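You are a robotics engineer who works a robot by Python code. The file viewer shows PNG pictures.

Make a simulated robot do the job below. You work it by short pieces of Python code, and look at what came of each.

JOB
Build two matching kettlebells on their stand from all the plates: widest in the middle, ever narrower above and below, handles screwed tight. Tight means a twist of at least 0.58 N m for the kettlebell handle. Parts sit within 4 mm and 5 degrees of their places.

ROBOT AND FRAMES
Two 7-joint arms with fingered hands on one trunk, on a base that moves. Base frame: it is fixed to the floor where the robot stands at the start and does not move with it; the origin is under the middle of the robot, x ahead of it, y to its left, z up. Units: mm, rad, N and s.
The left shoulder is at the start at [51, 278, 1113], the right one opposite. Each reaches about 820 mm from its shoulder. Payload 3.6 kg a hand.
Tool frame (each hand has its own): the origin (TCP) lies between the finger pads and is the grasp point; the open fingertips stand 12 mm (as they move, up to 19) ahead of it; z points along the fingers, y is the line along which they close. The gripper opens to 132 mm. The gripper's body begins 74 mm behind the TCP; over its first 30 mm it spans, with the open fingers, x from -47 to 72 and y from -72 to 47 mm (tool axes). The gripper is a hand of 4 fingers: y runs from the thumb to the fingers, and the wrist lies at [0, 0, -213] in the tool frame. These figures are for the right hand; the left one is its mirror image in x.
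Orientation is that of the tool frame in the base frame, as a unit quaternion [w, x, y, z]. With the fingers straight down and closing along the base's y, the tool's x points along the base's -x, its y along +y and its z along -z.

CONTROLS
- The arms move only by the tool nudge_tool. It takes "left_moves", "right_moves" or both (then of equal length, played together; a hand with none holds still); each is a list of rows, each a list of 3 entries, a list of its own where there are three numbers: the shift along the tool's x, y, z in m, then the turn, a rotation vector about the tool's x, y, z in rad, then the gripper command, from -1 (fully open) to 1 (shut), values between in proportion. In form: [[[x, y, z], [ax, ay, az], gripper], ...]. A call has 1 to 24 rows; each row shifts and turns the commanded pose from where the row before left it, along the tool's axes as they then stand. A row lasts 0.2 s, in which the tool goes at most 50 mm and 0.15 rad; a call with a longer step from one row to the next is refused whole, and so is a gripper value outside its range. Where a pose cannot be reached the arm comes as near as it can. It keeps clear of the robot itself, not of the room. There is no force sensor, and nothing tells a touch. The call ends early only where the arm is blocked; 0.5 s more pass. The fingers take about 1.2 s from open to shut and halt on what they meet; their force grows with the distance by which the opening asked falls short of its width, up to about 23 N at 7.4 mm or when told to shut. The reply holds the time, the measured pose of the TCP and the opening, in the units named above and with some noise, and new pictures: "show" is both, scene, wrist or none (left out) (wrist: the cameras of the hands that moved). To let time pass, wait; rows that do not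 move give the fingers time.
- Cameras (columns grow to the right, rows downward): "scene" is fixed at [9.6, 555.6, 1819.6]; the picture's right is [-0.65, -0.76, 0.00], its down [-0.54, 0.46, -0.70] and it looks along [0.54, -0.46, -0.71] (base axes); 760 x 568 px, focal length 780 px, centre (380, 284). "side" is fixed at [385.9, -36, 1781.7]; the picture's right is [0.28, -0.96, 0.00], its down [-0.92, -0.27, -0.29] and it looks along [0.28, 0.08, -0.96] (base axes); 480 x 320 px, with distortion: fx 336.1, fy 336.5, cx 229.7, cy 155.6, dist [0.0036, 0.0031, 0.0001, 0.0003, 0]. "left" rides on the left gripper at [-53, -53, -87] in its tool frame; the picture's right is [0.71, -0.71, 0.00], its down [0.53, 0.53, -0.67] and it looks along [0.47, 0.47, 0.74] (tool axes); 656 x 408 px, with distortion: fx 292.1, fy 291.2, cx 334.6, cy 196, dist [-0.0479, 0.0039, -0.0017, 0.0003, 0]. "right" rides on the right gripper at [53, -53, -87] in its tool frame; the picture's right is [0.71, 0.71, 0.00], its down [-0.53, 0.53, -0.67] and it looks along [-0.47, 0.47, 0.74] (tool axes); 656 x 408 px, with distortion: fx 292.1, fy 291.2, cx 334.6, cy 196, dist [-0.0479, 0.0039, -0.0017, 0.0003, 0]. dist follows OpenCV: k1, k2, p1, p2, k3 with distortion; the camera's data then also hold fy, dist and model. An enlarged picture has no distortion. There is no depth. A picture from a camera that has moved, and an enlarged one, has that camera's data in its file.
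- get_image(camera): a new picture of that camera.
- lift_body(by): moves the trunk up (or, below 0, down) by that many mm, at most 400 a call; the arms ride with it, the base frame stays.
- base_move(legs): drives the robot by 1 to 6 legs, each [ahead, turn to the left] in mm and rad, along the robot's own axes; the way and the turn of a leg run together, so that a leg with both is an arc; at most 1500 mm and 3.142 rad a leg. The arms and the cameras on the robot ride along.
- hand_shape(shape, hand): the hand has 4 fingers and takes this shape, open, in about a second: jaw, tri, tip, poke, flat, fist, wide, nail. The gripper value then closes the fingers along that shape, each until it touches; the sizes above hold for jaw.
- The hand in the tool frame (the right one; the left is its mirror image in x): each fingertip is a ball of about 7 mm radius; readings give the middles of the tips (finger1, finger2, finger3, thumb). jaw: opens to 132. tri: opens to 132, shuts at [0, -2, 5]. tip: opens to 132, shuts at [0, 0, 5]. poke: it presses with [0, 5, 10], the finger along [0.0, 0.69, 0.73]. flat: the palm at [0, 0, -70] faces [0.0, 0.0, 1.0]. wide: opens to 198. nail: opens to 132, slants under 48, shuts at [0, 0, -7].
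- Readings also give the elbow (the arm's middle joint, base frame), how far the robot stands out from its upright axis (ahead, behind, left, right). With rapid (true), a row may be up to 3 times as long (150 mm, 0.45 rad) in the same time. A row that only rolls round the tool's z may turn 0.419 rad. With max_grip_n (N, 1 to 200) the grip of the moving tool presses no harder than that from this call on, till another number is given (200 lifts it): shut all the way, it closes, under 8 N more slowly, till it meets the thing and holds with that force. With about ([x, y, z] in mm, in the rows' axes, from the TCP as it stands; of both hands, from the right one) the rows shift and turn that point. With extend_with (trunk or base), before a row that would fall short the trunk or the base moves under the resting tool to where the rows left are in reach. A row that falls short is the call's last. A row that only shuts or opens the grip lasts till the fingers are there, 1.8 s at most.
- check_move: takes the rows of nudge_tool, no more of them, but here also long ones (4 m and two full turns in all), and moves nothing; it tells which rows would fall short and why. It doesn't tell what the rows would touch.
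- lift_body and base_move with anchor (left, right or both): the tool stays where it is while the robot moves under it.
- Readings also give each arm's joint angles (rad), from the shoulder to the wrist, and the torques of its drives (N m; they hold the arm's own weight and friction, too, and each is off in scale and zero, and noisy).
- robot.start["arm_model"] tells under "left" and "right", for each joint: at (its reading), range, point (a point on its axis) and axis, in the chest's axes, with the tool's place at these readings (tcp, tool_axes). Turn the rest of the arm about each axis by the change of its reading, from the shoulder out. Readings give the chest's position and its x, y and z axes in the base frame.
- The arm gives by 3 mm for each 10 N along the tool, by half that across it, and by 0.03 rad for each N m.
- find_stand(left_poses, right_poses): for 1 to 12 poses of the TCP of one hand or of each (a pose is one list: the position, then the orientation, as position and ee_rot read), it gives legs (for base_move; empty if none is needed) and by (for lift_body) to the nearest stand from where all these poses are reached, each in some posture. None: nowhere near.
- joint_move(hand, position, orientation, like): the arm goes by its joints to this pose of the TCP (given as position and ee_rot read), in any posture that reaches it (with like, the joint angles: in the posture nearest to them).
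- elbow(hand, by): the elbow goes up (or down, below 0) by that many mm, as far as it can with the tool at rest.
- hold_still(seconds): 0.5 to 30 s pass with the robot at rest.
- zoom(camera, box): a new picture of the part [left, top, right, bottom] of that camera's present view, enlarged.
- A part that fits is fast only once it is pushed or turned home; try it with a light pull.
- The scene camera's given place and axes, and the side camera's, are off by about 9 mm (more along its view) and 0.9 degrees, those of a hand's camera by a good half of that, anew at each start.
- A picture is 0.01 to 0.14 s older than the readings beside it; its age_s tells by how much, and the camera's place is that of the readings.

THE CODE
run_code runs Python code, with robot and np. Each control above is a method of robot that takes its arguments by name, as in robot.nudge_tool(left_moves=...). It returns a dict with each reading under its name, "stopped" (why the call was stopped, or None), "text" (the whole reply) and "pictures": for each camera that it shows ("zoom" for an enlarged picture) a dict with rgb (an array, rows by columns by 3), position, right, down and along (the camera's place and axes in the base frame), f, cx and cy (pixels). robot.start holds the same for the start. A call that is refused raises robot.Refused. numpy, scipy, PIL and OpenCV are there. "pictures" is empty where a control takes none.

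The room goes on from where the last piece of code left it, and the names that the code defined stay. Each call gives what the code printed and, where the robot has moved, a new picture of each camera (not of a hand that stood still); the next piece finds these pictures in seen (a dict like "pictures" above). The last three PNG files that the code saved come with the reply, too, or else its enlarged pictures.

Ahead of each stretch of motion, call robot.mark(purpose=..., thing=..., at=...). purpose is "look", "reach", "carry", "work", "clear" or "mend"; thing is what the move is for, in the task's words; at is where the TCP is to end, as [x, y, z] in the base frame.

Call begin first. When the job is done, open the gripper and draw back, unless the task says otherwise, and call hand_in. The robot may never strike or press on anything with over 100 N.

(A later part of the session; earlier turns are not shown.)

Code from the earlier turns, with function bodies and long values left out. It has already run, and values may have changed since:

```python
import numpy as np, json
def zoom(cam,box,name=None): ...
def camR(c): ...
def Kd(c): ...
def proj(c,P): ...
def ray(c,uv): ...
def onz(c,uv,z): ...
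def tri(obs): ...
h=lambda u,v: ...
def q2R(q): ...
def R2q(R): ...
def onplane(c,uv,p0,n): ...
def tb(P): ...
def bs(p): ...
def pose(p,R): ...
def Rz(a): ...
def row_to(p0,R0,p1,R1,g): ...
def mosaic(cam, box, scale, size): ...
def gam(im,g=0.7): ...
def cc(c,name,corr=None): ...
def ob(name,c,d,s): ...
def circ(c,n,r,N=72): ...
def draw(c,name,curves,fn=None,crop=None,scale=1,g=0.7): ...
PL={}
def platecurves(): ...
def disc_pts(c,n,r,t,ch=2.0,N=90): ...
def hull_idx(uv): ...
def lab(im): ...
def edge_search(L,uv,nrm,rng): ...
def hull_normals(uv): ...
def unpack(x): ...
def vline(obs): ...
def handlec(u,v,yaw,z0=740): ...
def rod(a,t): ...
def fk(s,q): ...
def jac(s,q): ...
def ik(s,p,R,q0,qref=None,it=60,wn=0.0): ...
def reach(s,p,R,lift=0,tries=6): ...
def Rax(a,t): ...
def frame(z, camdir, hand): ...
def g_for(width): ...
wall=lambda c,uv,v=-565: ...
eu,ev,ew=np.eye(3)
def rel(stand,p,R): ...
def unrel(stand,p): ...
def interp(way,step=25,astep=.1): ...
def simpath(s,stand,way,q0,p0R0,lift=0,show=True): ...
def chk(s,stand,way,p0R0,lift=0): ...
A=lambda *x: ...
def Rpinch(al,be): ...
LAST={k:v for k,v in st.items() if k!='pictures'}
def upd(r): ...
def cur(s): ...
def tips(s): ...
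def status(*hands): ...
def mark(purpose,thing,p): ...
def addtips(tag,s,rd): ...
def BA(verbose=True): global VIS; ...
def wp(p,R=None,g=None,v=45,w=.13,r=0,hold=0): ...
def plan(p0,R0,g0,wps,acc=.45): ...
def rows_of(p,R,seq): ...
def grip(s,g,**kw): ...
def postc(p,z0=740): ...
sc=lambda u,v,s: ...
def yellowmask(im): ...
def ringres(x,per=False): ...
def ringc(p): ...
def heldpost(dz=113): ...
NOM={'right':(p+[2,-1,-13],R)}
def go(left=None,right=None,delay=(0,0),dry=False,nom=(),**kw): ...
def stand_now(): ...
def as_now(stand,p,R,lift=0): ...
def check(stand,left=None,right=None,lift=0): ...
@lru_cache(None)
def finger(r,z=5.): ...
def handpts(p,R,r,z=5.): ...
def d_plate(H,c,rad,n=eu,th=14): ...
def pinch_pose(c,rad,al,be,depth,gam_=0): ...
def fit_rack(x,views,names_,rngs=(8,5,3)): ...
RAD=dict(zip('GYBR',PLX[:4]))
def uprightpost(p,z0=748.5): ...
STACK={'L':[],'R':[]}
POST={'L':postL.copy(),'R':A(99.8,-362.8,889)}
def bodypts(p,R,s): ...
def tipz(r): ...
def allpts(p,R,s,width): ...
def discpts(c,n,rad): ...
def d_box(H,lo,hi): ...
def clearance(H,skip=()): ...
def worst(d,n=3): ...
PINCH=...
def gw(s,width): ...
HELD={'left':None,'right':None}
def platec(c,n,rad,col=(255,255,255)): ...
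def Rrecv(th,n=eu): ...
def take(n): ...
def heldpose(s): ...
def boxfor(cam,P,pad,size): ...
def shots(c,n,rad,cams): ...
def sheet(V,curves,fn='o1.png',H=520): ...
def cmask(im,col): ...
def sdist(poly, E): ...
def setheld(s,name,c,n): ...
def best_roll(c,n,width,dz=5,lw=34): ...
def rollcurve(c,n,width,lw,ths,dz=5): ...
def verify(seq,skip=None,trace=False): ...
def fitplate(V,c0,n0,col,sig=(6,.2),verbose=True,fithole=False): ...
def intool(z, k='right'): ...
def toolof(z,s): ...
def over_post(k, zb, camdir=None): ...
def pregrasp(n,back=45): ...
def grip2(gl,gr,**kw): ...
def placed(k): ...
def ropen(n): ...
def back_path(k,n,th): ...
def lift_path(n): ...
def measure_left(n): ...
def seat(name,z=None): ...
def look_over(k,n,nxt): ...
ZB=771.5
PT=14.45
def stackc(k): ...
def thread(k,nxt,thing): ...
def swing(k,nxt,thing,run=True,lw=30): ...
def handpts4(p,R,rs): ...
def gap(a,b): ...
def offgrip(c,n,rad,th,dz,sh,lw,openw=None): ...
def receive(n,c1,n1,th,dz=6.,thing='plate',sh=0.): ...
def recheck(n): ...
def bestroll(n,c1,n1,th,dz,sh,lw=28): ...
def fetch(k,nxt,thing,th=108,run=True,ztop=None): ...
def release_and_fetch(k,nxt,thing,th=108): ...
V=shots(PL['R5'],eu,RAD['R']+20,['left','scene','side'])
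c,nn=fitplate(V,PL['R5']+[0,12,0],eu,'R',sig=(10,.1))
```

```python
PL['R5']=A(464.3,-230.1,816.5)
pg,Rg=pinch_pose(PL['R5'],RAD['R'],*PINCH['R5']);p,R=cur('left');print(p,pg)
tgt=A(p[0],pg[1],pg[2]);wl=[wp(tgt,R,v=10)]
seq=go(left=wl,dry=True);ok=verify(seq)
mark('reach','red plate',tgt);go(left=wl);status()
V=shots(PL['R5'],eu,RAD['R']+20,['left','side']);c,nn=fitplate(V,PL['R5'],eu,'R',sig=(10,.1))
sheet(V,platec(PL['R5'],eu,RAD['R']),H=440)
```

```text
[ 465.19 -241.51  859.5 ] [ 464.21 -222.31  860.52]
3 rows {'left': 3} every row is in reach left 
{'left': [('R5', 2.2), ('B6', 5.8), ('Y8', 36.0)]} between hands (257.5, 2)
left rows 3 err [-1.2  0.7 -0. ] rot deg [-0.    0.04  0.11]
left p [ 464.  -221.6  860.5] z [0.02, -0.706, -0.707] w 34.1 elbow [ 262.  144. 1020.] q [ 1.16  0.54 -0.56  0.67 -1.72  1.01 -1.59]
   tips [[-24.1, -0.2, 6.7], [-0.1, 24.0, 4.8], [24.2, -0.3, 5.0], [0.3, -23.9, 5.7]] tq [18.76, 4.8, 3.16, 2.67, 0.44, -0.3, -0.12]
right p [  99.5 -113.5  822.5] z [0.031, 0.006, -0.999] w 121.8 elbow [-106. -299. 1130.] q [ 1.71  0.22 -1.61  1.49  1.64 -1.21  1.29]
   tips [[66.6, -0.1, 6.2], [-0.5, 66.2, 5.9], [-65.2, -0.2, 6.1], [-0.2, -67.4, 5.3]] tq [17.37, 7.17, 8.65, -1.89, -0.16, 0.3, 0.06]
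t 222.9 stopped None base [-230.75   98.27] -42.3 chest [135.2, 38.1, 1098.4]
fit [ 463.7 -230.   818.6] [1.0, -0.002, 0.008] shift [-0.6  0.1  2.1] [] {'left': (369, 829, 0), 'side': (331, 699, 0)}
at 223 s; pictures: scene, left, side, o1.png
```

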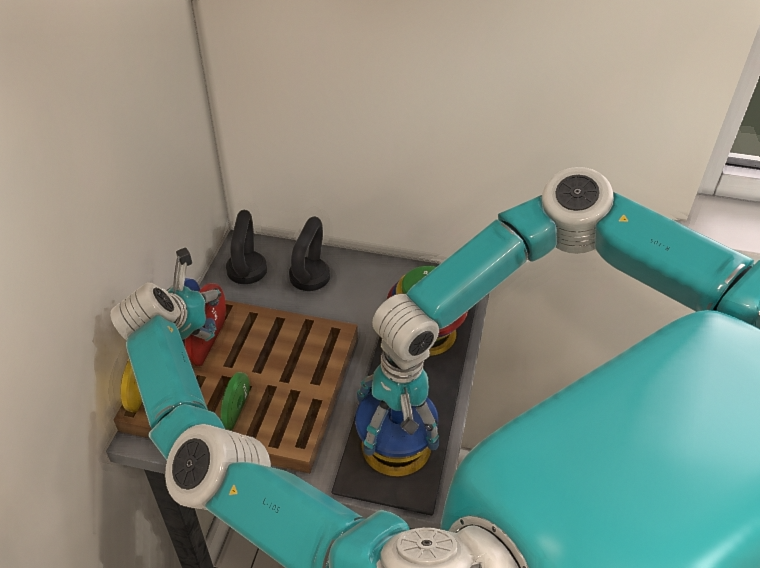

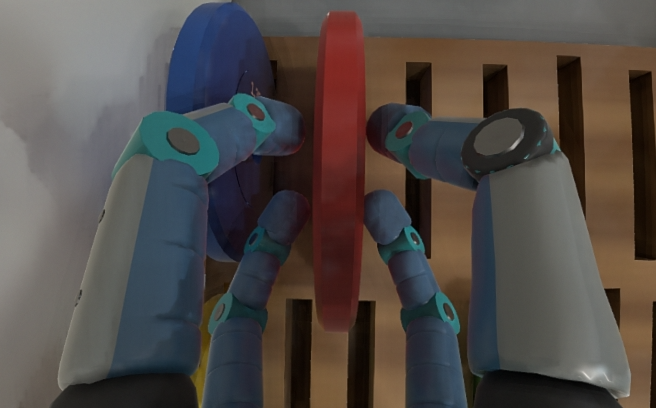

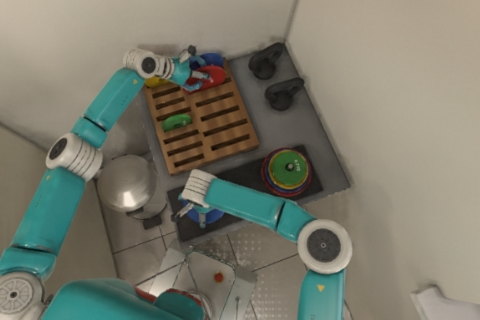

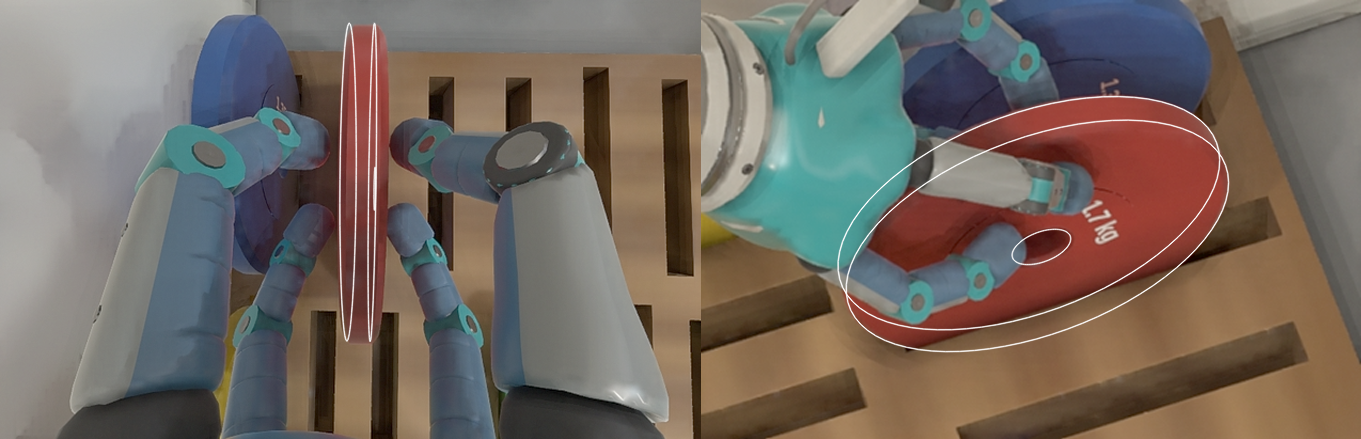

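```python
def release_and_fetch(k,nxt,thing,th=108,ztop=None):
    n=HELD['right'][0]
    mark('clear',thing[0],[POST[k][0],POST[k][1],ztop or 960])
    grip2(1,ropen(max(n,nxt,key=lambda m:RAD[m[0]])));placed(k);take(nxt);print('left tips',LAST['left_fingertips'])
    return fetch(k,nxt,thing[1],th,ztop=ztop or 960)
c1,n1,th=release_and_fetch('L','R5',('blue plate','red plate'),th=110,ztop=968)
```

```text
left tips [[-14.6, 0.5, 5.1], [0.4, 14.7, 5.2], [16.2, 0.6, 5.1], [0.3, -14.7, 5.9]]
18 rows {'left': 15, 'right': 18} every row is in reach left 
{'left': [('B6', 17.2), ('Y8', 45.9), ('farwall', 47.9)], 'right': [('postL', 15.1), ('rack', 65.3), ('table', 73.9)]} between hands (37.0, 17)
left rows 18 err [ 0.8  1.5 -0.6] rot deg [ 0.52  0.2  -0.06]
right rows 18 err [ 0.   0.4 -0.1] rot deg [-0.08 -0.05 -0.03]
left p [ 270.6 -156.2 1024.9] z [0.017, -0.7, -0.714] w 17.9 elbow [ 295.  246. 1042.] q [ 1.07  0.89 -0.52  1.9  -1.88  1.34 -0.57]
   tips [[-14.6, 0.5, 5.1], [0.4, 14.7, 5.2], [16.2, 0.6, 5.1], [0.2, -14.0, 4.3]] tq [23.17, 6.05, 11.77, 1.95, -0.59, -3.17, -0.09]
right p [ 202.  -164.6  974.9] z [1.0, -0.001, 0.001] w 154.3 elbow [-192. -383. 1043.] q [ 1.35  0.49 -1.51  1.92 -0.42 -1.    2.24]
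   tips [[86.0, -0.1, -2.7], [0.0, 85.4, -3.5], [-86.5, 0.1, -3.5], [0.2, -85.6, -3.2]] tq [12.8, 3.37, 5.33, 0.86, -0.55, -0.01, 0.08]
t 233.7 stopped None base [-230.75   98.27] -42.3 chest [134.7, 38.8, 1096.7]
fit [ 270.8 -163.   981.5] [1.0, -0.019, -0.02] shift [0.2 0.1 6.2] [] {'left': (428, 633, 0), 'right': (413, 548, 98), 'scene': (141, 329, 0), 'side': (153, 420, 0)}
left tips along normal [  9.68   9.15 -11.98 -11.06] from rim [24.49 37.34 38.63 24.76]
roll 112 2.2
at 234 s; pictures: scene, right, left, side, o1.png
```

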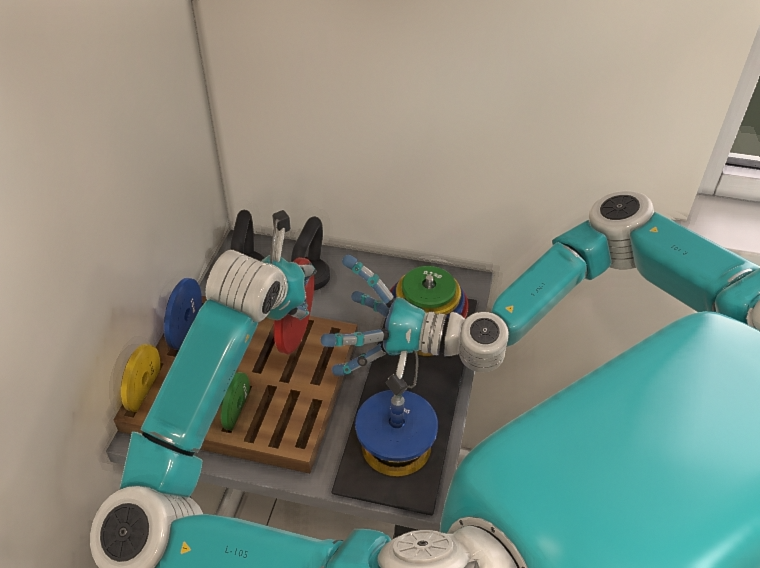

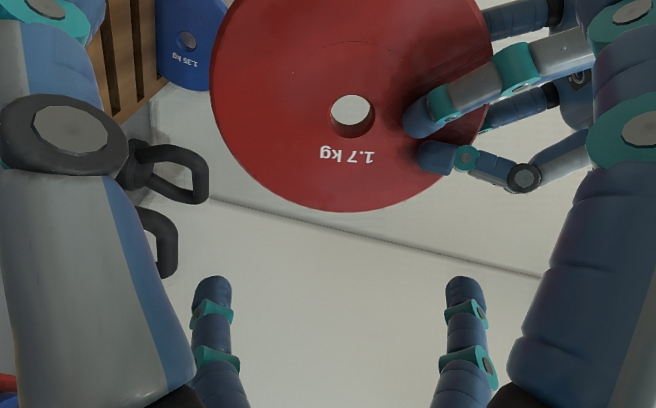

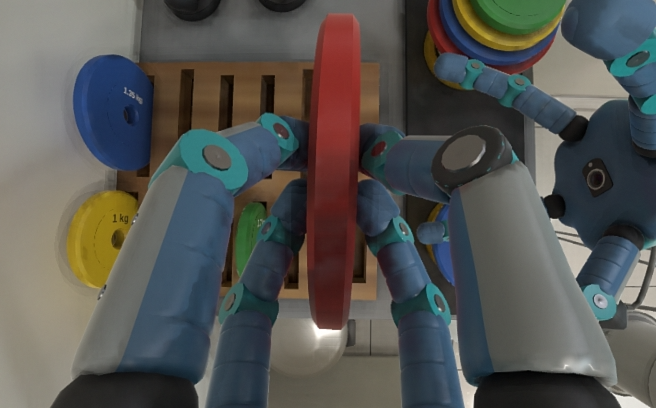

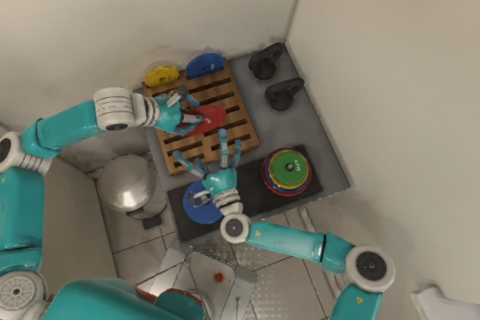

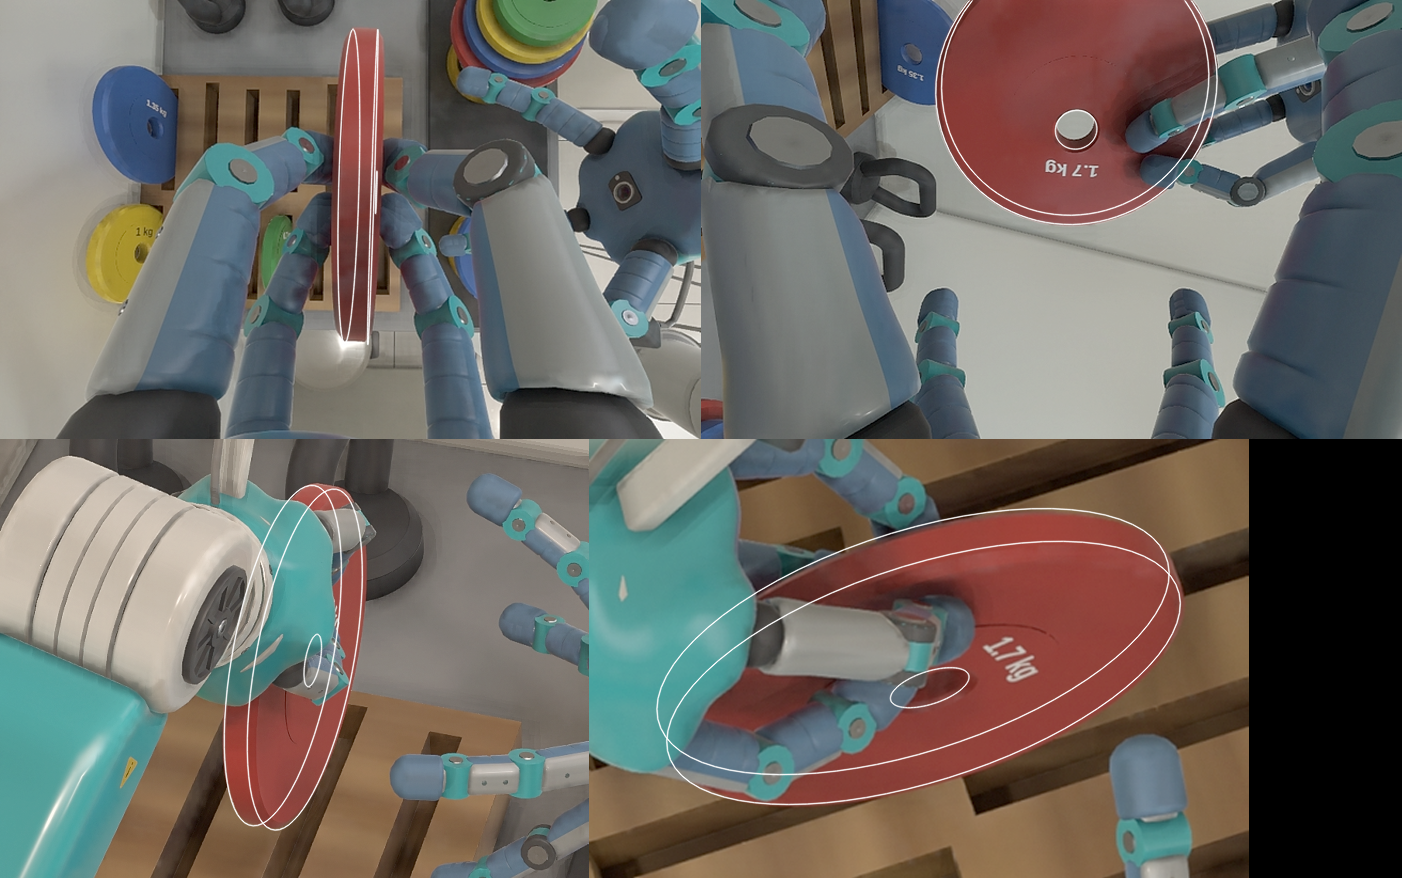

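```python
print([j['range'] for j in robot.start['arm_model']['right']['joints']] if isinstance(robot.start['arm_model']['right'],dict) and 'joints' in robot.start['arm_model']['right'] else robot.start['arm_model']['right'])
t_=bestroll('R5',c1,n1,th,2.5,0,30)
r_=receive('R5',c1,n1,t_,dz=2.5,thing='red plate')
```

```text
{'at': [1.36485, 1.05435, -0.88139, 2.16386, 1.76139, -1.80258, -0.15481], 'range': [[-1.15192, 2.96706], [-0.40143, 2.56563], [-2.56563, 2.56563], [0.03491, 2.51327], [-2.86234, 2.86234], [-2.00713, 2.00713], [-3.00197, 3.00197]], 'point': [[18.9, -214.6, 1.5], [38.5, -277.9, 16.8], [105.3, -343.2, 22.4], [280.0, -475.6, 45.2], [320.5, -392.6, 73.8], [347.4, -204.3, 120.1], [350.2, -204.3, 65.2]], 'axis': [[-0.0003, -0.9553, 0.2955], [-0.2036, -0.2893, -0.9354], [0.7133, -0.6982, 0.0607], [-0.2696, -0.1934, 0.9434], [0.1378, 0.9618, 0.2365], [0.9869, -0.1536, 0.0497], [0.0503, -0.0004, -0.9987]], 'slides': [False, False, False, False, False, False, False], 'tcp': [358.1, -204.3, -92.5], 'tool_axes': [[-0.9987, -0.0006, -0.0503], [-0.0005, 1.0, -0.0004], [0.0503, -0.0004, -0.9987]]}
roll 112.0 gap 2.0
6 rows {'right': 6} every row is in reach right 
{'right': [('postL', 45.6), ('stackL', 86.4), ('G4', 109.5)]} between hands (6.6, 4)
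right rows 6 err [ 0.6  0.9 -2.1] rot deg [ 0.12  0.2  -0.2 ]
before closing: plate in hand [-1.6  0.   2.5] [0.4 1.1] meant [0.  0.  2.5]
left p [ 270.6 -156.1 1026.8] z [0.02, -0.701, -0.713] w 17.9 elbow [ 295.  246. 1042.] q [ 1.07  0.89 -0.52  1.9  -1.88  1.34 -0.57]
   tips [[-14.6, 0.5, 5.1], [0.4, 14.7, 5.2], [16.2, 0.6, 5.1], [0.2, -14.0, 4.3]] tq [22.63, 5.41, 11.68, 2.67, -0.21, -3.41, -0.11]
right p [ 268.2 -162.2  981.9] z [1.0, -0.023, -0.021] w 141.5 elbow [-153. -347. 1053.] q [ 1.43  0.35 -1.48  1.64 -0.33 -0.89  2.22]
   tips [[76.7, 0.2, 2.8], [0.4, 76.0, 2.8], [-75.5, 0.1, 3.1], [0.3, -74.3, 3.1]] tq [12.84, 4.24, 5.26, 0.34, -0.65, 0.1, 0.03]
t 236.2 stopped None base [-230.75   98.27] -42.3 chest [135.5, 38.0, 1096.3]
in hand [-0.5 -0.3  1. ] tilt deg [-0.5  0.4] tips middle [0.6 0.9] tips z [2.8 2.8 3.1 3.1] tips r 75.6
at 236 s; pictures: scene, right, side, o1.png
```

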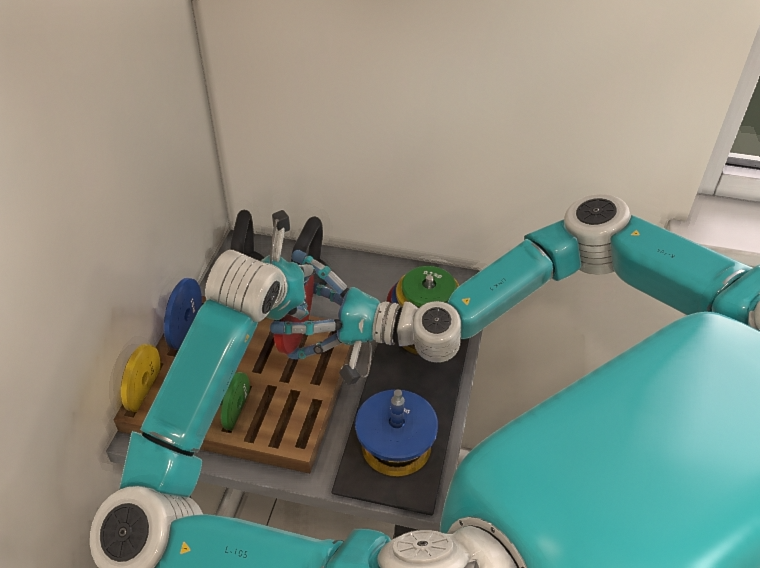

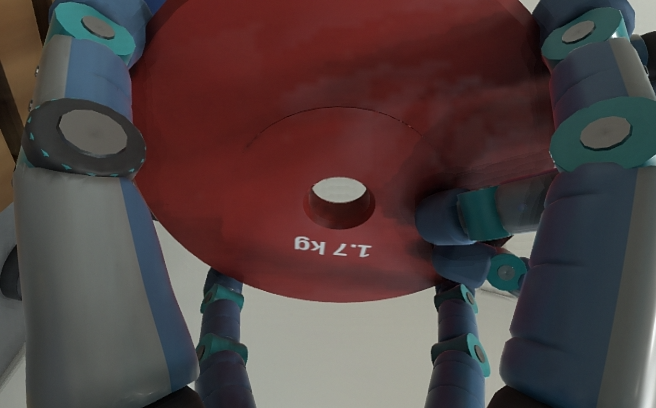

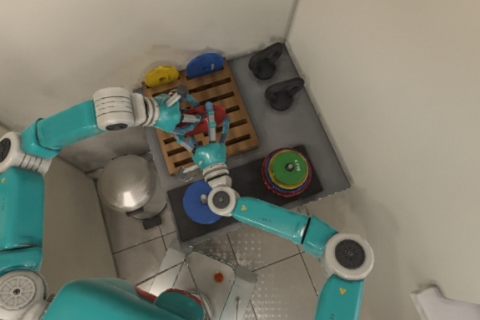

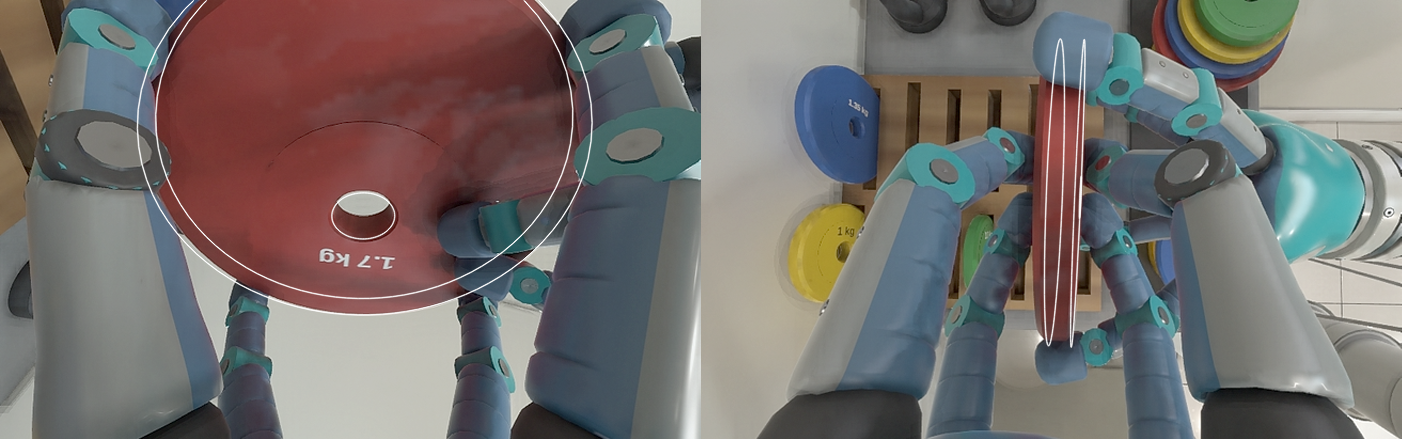

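```python
V=shots(PL['B6'],eu,RAD['B']+10,['scene','side','left']);c,nn=fitplate(V,PL['B6'],eu,'B',sig=(3,.08));sheet(V,platec(PL['B6'],eu,RAD['B'])+platec(PL['Y8'],eu,RAD['Y']),H=440)
print(PL['B6'],PL['Y8'])
swing('L','B6','red plate',run=False)
```

```text
fit [ 515.8 -250.6  811.7] [0.999, 0.01, 0.033] shift [-0.  -2.6  3.9] [] {'scene': (199, 335, 0), 'side': (127, 299, 0), 'left': (79, 227, 0)}
[ 515.84 -248.05  807.77] [ 529.64 -105.46  799.56]
22 rows {'left': 22, 'right': 22} every row is in reach left 
{'left': [('B6', 6.9), ('farwall', 8.0), ('Y8', 25.2)], 'right': [('postL', 23.3), ('stackL', 89.6), ('G4', 110.9)]} between hands [2.0, 2.0, 1.2, 1.1, 1.8, 12.8, 28.0, 32.4, 32.4, 29.0, 27.2, 36.0, 56.4, 82.9, 111.1, 140.1, 170.6, 203.0, 234.2, 258.9, 271.3, 275.2]
at the next pinch [('B6', 3.1), ('farwall', 5.5), ('Y8', 22.3)]
not run
at 236 s; pictures: scene, side, o1.png
```

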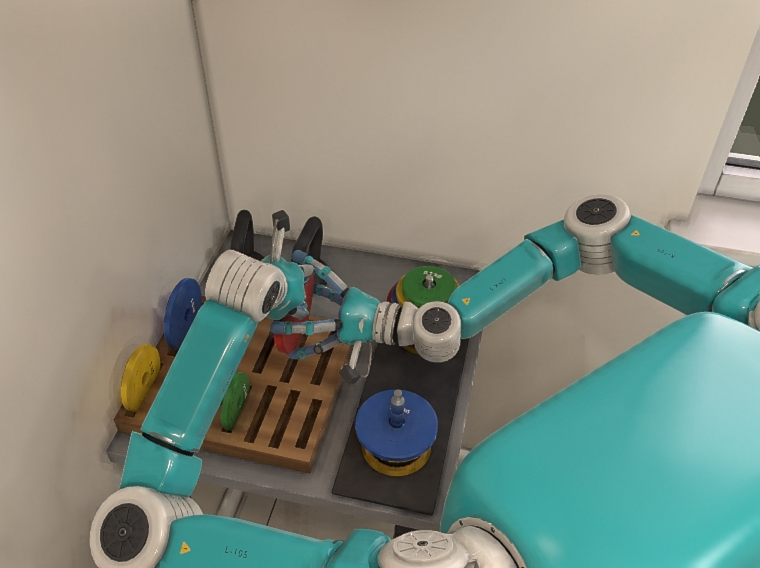

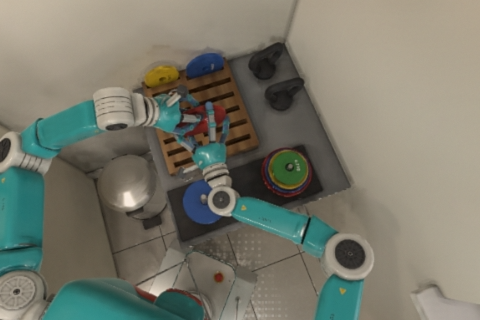

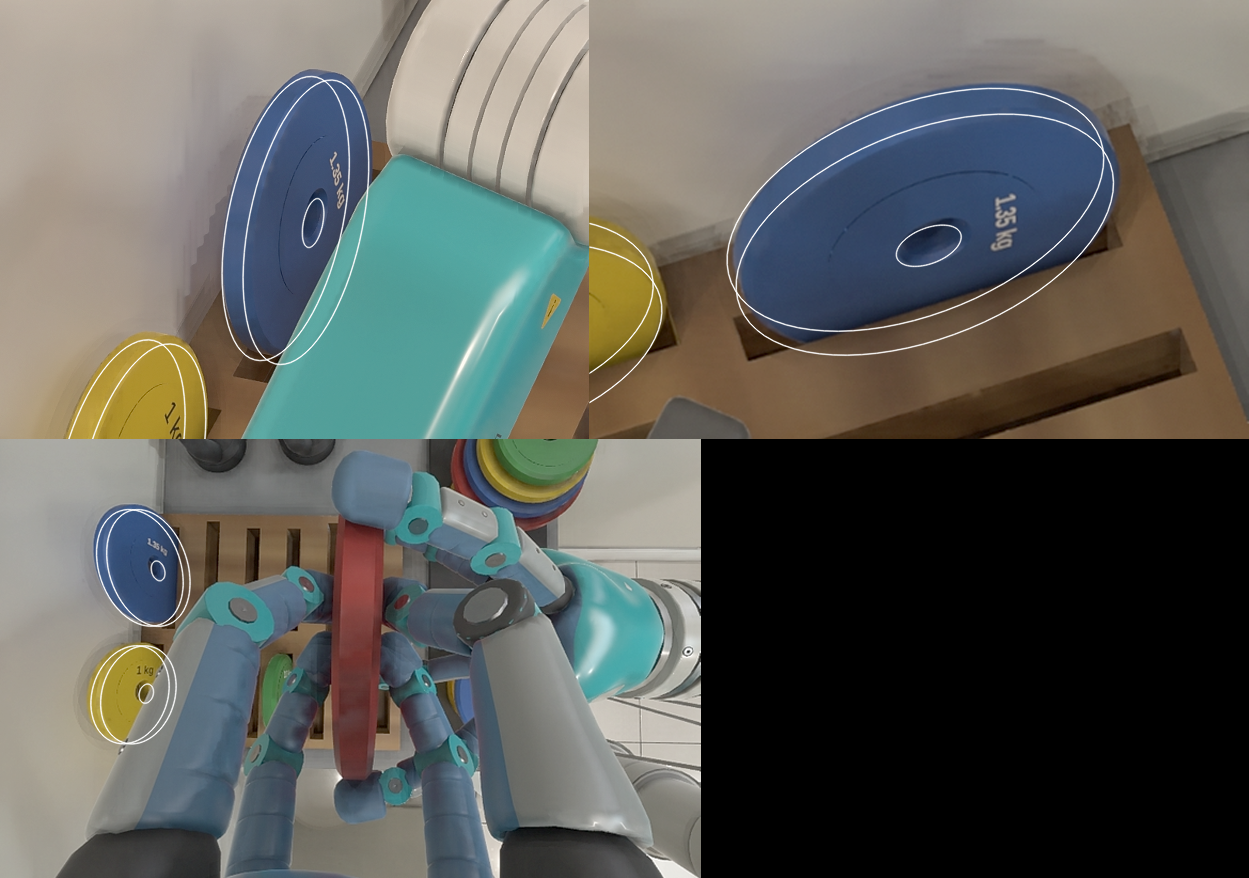

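```python
PL['B6']=A(516.,-250.3,809.)
p0,R0=cur('left')
for prm in ((50,9,28,8),(50,12,28,8),(52,12,28,8),(54,12,28,8)):
    PINCH['B6']=prm;pre,pg,Rg=pregrasp('B6');H=allpts(pg,Rg,'left',35);i=np.argmax(H[:,0]+H[:,3])
    rows=rows_of(p0,R0,[(pre-Rg[:,2]*50+[0,0,15],Rg,0),(pre,Rg,0),(pg,Rg,0),(pg+Rg[:,2]*8,Rg,0)])
    print(prm,worst(clearance(H)),'nearest the wall',(Rg.T@(H[i,:3]-pg)).round(),H[i,3],robot.check_move(left_moves=rows)['text'].split('fingertips')[0][:200].replace('\n',' '))
```

```text
(50, 9, 28, 8) [('B6', 3.1), ('farwall', 5.3), ('Y8', 24.4)] nearest the wall [ -0.  47. -35.] 9.0 left hand would fall short: row 3, 4 (row 3: the arm is stretched; short by 19.0 mm and 0.0 rad; the last pose is in reach with the trunk moved by -50.0 mm; with extend_with the robot looks for a plac
(50, 12, 28, 8) [('B6', 2.9), ('farwall', 7.7), ('Y8', 26.2)] nearest the wall [ -0.  47. -35.] 9.0 left hand would fall short: row 3, 4 (row 3: the arm is stretched; short by 6.0 mm and 0.0 rad; the last pose is in reach with the trunk moved by -50.0 mm; with extend_with the robot looks for a place
(52, 12, 28, 8) [('B6', 2.9), ('farwall', 7.7), ('Y8', 23.5)] nearest the wall [ -0.  47. -35.] 9.0 left hand would fall short: row 3, 4 (row 3: the arm is stretched; short by 3.0 mm and 0.0 rad; the last pose is in reach with the trunk moved by -50.0 mm; with extend_with the robot looks for a place
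(54, 12, 28, 8) [('B6', 2.9), ('farwall', 7.7), ('Y8', 20.9)] nearest the wall [ -0.  47. -35.] 9.0 left hand would fall short: row 4 (row 4: the arm is stretched; short by 8.0 mm and 0.0 rad; the last pose is in reach with the trunk moved by -50.0 mm; with extend_with the robot looks for a place fr
at 236 s; pictures: scene, side
```

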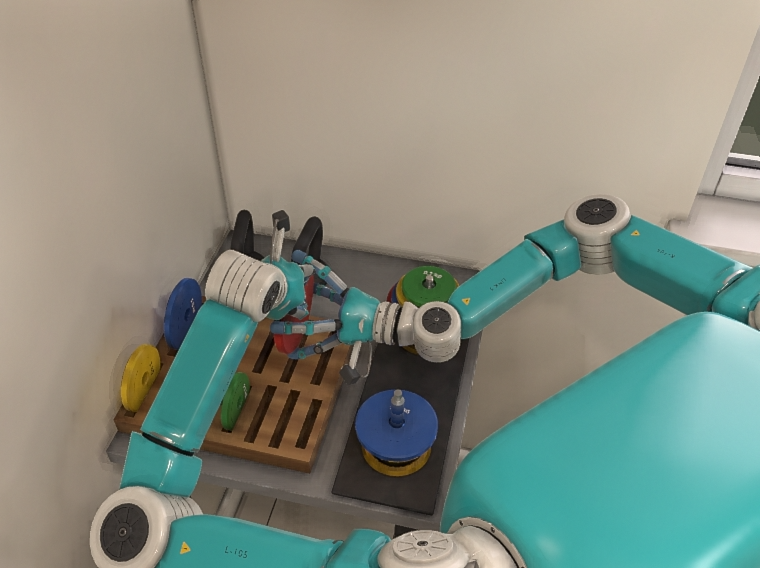

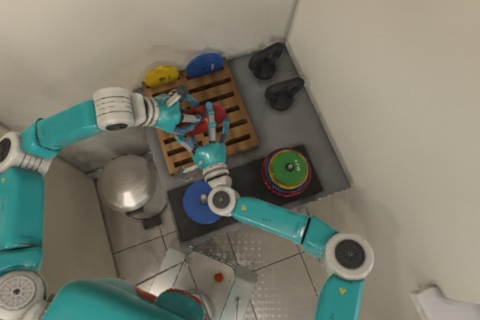

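```python
import re
def shortby(prm,n='B6',extra=25):
    PINCH[n]=prm;pre,pg,Rg=pregrasp(n);H=allpts(pg,Rg,'left',35)
    rows=rows_of(p0,R0,[(pre-Rg[:,2]*50+[0,0,15],Rg,0),(pre,Rg,0),(pg+A(.45,-.87,-.2)*extra,Rg,0)])
    t=robot.check_move(left_moves=rows)['text'].split('fingertips')[0];m=re.search(r'short by ([\d.]+) mm',t)
    return worst(clearance(H)),(extra-float(m.group(1))) if m else '>%d'%extra
for prm in ((54,12,28,8),(58,10,28,12),(58,12,28,12),(60,10,28,14),(60,12,27,14),(62,10,27,16),(62,12,27,16)): print(prm,shortby(prm))
```

```text
(54, 12, 28, 8) ([('B6', 2.9), ('farwall', 7.7), ('Y8', 20.9)], -4.0)
(58, 10, 28, 12) ([('B6', 3.1), ('farwall', 6.1), ('Y8', 12.9)], -8.0)
(58, 12, 28, 12) ([('B6', 2.9), ('farwall', 7.7), ('Y8', 14.8)], -2.0)
(60, 10, 28, 14) ([('B6', 3.1), ('farwall', 6.1), ('Y8', 10.0)], -7.0)
(60, 12, 27, 14) ([('B6', 2.9), ('farwall', 7.7), ('Y8', 12.6)], 2.0)
(62, 10, 27, 16) ([('B6', 3.1), ('farwall', 6.1), ('Y8', 7.8)], -5.0)
(62, 12, 27, 16) ([('B6', 2.9), ('farwall', 7.7), ('Y8', 10.2)], 2.0)
at 236 s; pictures: scene, side
```

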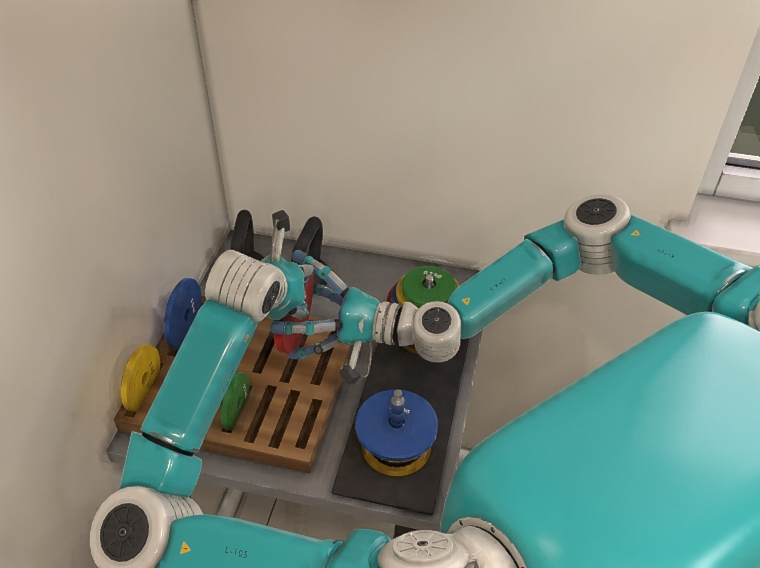

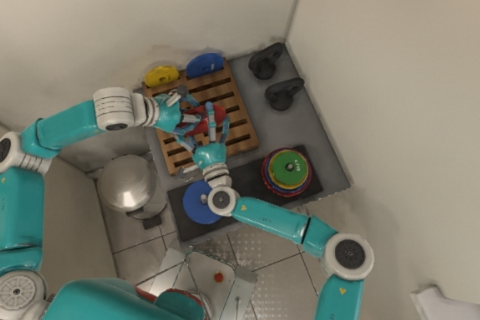

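```python
for prm in ((50,16,28,8),(54,15,28,10),(54,17,28,10),(57,15,27,12),(57,17,27,12)): print(prm,shortby(prm))
for prm in ((30,19,25,12),(30,22,24,12),(40,19,25,12),(20,19,25,12)): print('Y8',prm,shortby(prm,'Y8'))
PINCH['Y8']=(30,19,25,12)
```

```text
(50, 16, 28, 8) ([('B6', 2.7), ('farwall', 11.0), ('Y8', 29.2)], 4.0)
(54, 15, 28, 10) ([('B6', 2.7), ('farwall', 10.2), ('Y8', 22.8)], 5.0)
(54, 17, 28, 10) ([('B6', 2.6), ('farwall', 11.7), ('Y8', 24.8)], 11.0)
(57, 15, 27, 12) ([('B6', 2.7), ('farwall', 10.2), ('Y8', 19.4)], 8.0)
(57, 17, 27, 12) ([('B6', 2.6), ('farwall', 11.7), ('Y8', 21.6)], 14.0)
Y8 (30, 19, 25, 12) ([('farwall', -1.2), ('Y8', 2.4), ('rack', 36.1)], '>25')
Y8 (30, 22, 24, 12) ([('farwall', -0.0), ('Y8', 2.1), ('rack', 36.3)], '>25')
Y8 (40, 19, 25, 12) ([('farwall', -1.2), ('Y8', 2.4), ('rack', 34.2)], '>25')
Y8 (20, 19, 25, 12) ([('farwall', -1.2), ('Y8', 2.4), ('rack', 38.4)], '>25')
at 236 s; pictures: scene, side
```

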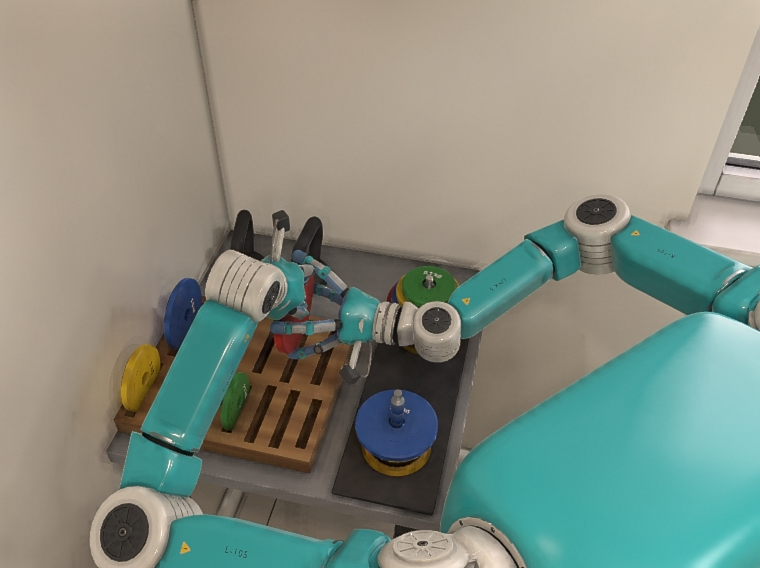

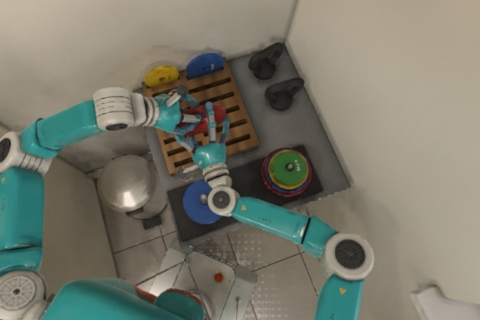

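```python
PINCH['B6']=(56,16.5,27,11);print(shortby(PINCH['B6']))
swing('L','B6','red plate')
if HELD['left'] is None: d=recheck('B6');d8=recheck('Y8')
```

```text
([('B6', 2.6), ('farwall', 11.4), ('Y8', 22.3)], 11.0)
22 rows {'left': 22, 'right': 22} every row is in reach left 
{'left': [('B6', 7.0), ('farwall', 16.1), ('Y8', 16.9)], 'right': [('postL', 23.3), ('stackL', 89.6), ('G4', 110.9)]} between hands [2.0, 2.0, 1.2, 1.1, 1.8, 12.8, 28.0, 32.4, 32.4, 32.8, 31.7, 31.1, 42.4, 65.5, 91.9, 121.8, 148.4, 179.4, 210.3, 236.4, 245.1, 247.7]
at the next pinch [('B6', 2.6), ('farwall', 11.4), ('Y8', 22.3)]
left rows 22 err [-1.  -1.8 -0.1] rot deg [-0.34 -0.24 -0.17]
right rows 22 err [-0.7 -0.8 -4.6] rot deg [0.   0.13 0.23]
left p [ 508.9 -204.   872.9] z [0.284, -0.799, -0.53] w 35.4 elbow [263. 195. 976.] q [ 0.98  0.63 -0.51  0.94 -1.91  0.69 -1.37]
   tips [[-23.5, 0.1, 5.0], [0.1, 23.7, 4.9], [24.3, 0.5, 4.9], [0.4, -23.6, 4.9]] tq [16.5, 5.93, 3.63, 3.35, 0.14, -0.65, -0.03]
right p [  99.4 -112.8  908.4] z [-0.003, 0.003, -1.0] w 130.7 elbow [-114. -291. 1196.] q [ 1.91  0.28 -1.57  1.5   1.88 -1.28  1.22]
   tips [[74.2, 0.1, 3.9], [-1.0, 74.0, 3.7], [-75.5, 0.1, 3.1], [0.3, -74.3, 3.1]] tq [18.52, 9.8, 9.31, -3.45, -0.12, 0.17, 0.12]
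t 241.7 stopped None base [-230.75   98.27] -42.3 chest [134.1, 38.6, 1096.6]
in hand [-1.1 -0.8  4.6] tilt deg [-0.1  2. ] tips middle [-0.6 -0.1] tips z [3.9 3.7 3.1 3.1] tips r 74.5
plate [  98.19 -113.53  903.79] [ 0.01 -0.   -1.  ]
B6 offset [ 3.4 -4.8 -7.5] normal [1.   0.01 0.04] cam-read [1.2 1.7 1.4]
Y8 offset [  3.6 -10.  -25.7] normal [1.   0.05 0.07] cam-read [1.2 1.7 1.4]
at 242 s; pictures: scene, right, left, side, o1.png
```

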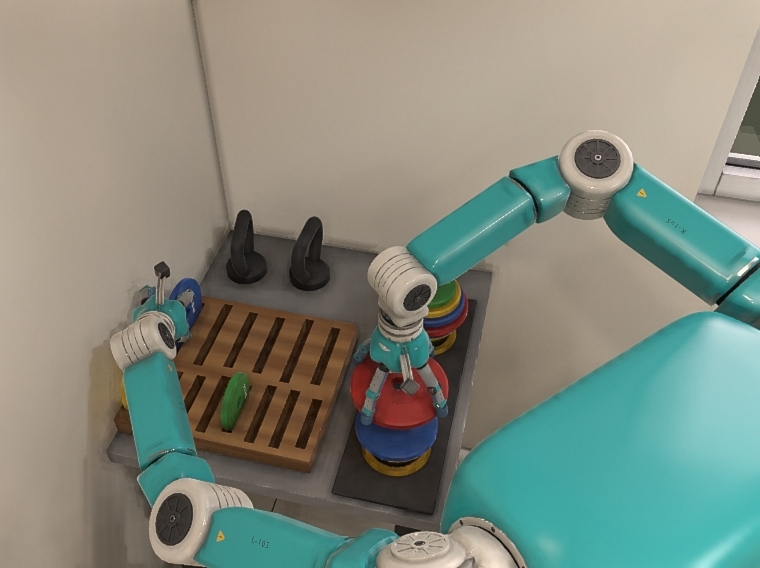

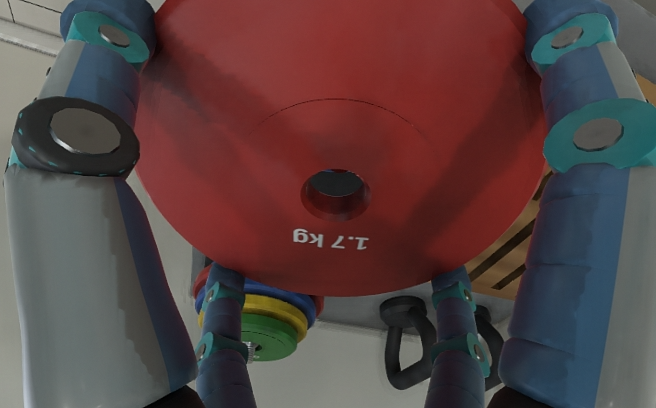

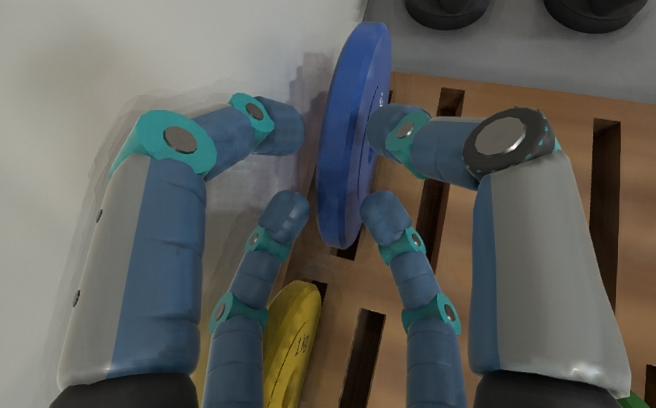

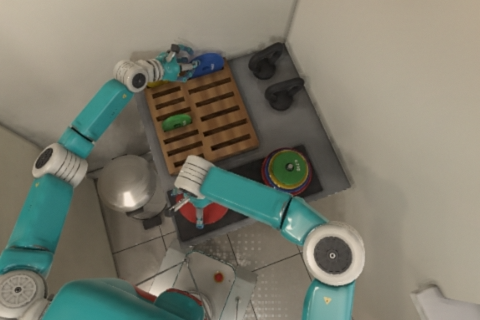

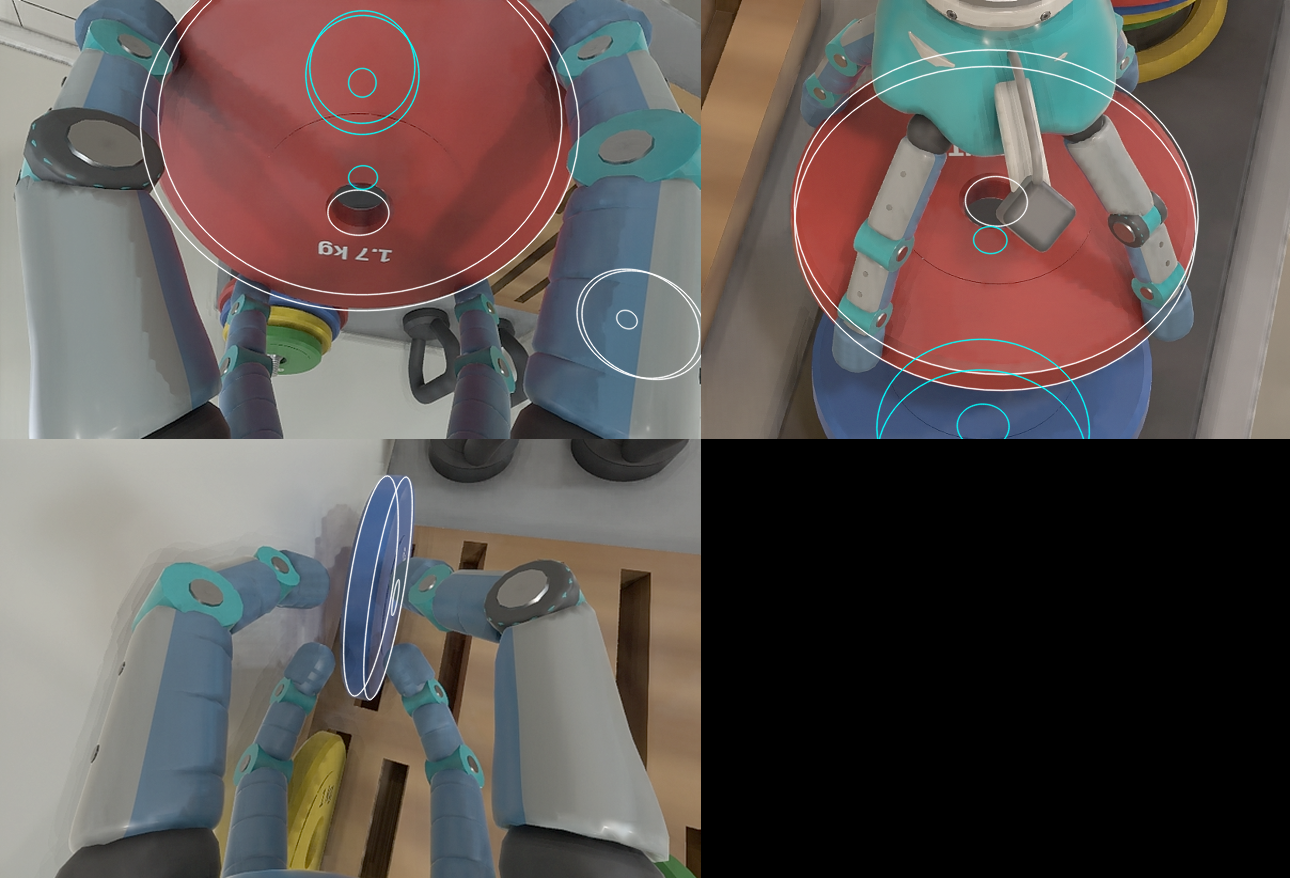

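```python
def thread(k,nxt,thing,lopen=None,du=0.,run=True,lim=0):
    n=HELD['right'][0];p,R=cur('right');pt=toolof(robot.get_image(camera='right')['pictures']['right'],'right')[0];pm=(p+pt)/2
    c=pm+R@HELD['right'][1];d=np.r_[POST[k][:2]-c[:2],0];zoff=p[2]-pm[2]
    dz=(pm-c)[2];wider_below=len(STACK[k])>=4
    zseat=ZB+PT*len(STACK[k])+7.2+dz;zt=max(821.5,zseat-.5,ZB+PT*len(STACK[k])+12 if wider_below else 0);print('shift',d,'TCP to',zt,'left to slide',zt-zseat)
    _,Rp=over_post(k,897);q=(p+d)[:2]
    wr=[wp(np.r_[q,p[2]-4],Rp,v=7,r=2),wp(np.r_[q,max(872,zt+zoff+7)],v=13,r=2),wp(np.r_[q,zt+zoff+5],v=22,r=2),wp(np.r_[q,zt+zoff],v=6)]
    wl=None
    if nxt:
        pre,pg,Rg=pregrasp(nxt);pl,Rl=cur('left');ptl=toolof(robot.get_image(camera='left')['pictures']['left'],'left')[0];pg=pg+[du,0,0]
        NOM['left']=((pl+ptl)/2,Rl);w1=pre+(pg-pre)*.2;w1[0]=pg[0]
        wl=[wp(w1,Rg,gw('left',lopen) if lopen else None,v=6,r=2),wp(pg,Rg,v=11)]
    seq=go(left=wl,right=wr,nom=['left'],dry=True);ok=verify(seq,{'right':['post'+k,'stack'+k]})
    if not run: return
    assert ok>lim
    mark('carry',thing,[POST[k][0],POST[k][1],zt])
    go(left=wl,right=wr,nom=['left']);status()
    z=zoom('right',[0,0,656,408])
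    good=abs(cur('right')[0][2]-zt-zoff)<5 and (not nxt or np.linalg.norm(cur('left')[0]-pg)<4)
    V={'right':z,**shots(*heldpose('right'),RAD[n[0]],['scene','left'])}
    sheet(V,(platec(PL[nxt],eu,RAD[nxt[0]]) if nxt else []),'o2.png',H=360);print('threaded',good);return good
ok_=thread('L','B6','red plate',lopen=41,du=-.5)
```

```text
shift [1.16 0.47 0.  ] TCP to 826.1623910477186 left to slide -0.5
7 rows {'left': 6, 'right': 7} every row is in reach left 
{'left': [('B6', 4.1), ('farwall', 10.3), ('Y8', 15.7)], 'right': [('rack', 62.1), ('table', 66.4), ('stackR', 105.4)]} between hands (251.4, 0)
left rows 7 err [ 0.  -1.1 -0.8] rot deg [-0.13  0.07 -0.16]
right rows 7 err [ 0.7 -0.5  2. ] rot deg [-0.11 -0.06  0.15]
left p [ 514.1 -240.4  847.2] z [0.281, -0.797, -0.535] w 41.0 elbow [249. 136. 994.] q [ 1.11  0.47 -0.49  0.59 -1.79  0.63 -1.63]
   tips [[-27.6, 0.0, 4.7], [0.5, 27.7, 5.1], [26.5, 0.4, 5.3], [0.1, -26.5, 5.5]] tq [18.5, 4.87, 2.66, 3.45, 0.32, -0.49, -0.07]
right p [ 101.2 -112.8  828.5] z [-0.009, 0.004, -1.0] w 130.7 elbow [-102. -286. 1152.] q [ 1.8   0.2  -1.68  1.45  1.79 -1.18  1.23]
   tips [[74.2, 0.1, 3.9], [-1.0, 74.0, 3.7], [-75.5, 0.1, 3.1], [0.3, -74.3, 3.1]] tq [15.54, 7.02, 6.45, -1.53, -0.03, 0.16, 0.09]
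t 244.4 stopped None base [-230.75   98.27] -42.3 chest [135.5, 38.5, 1095.0]
threaded True
at 244 s; pictures: scene, right, left, side, o2.png
```

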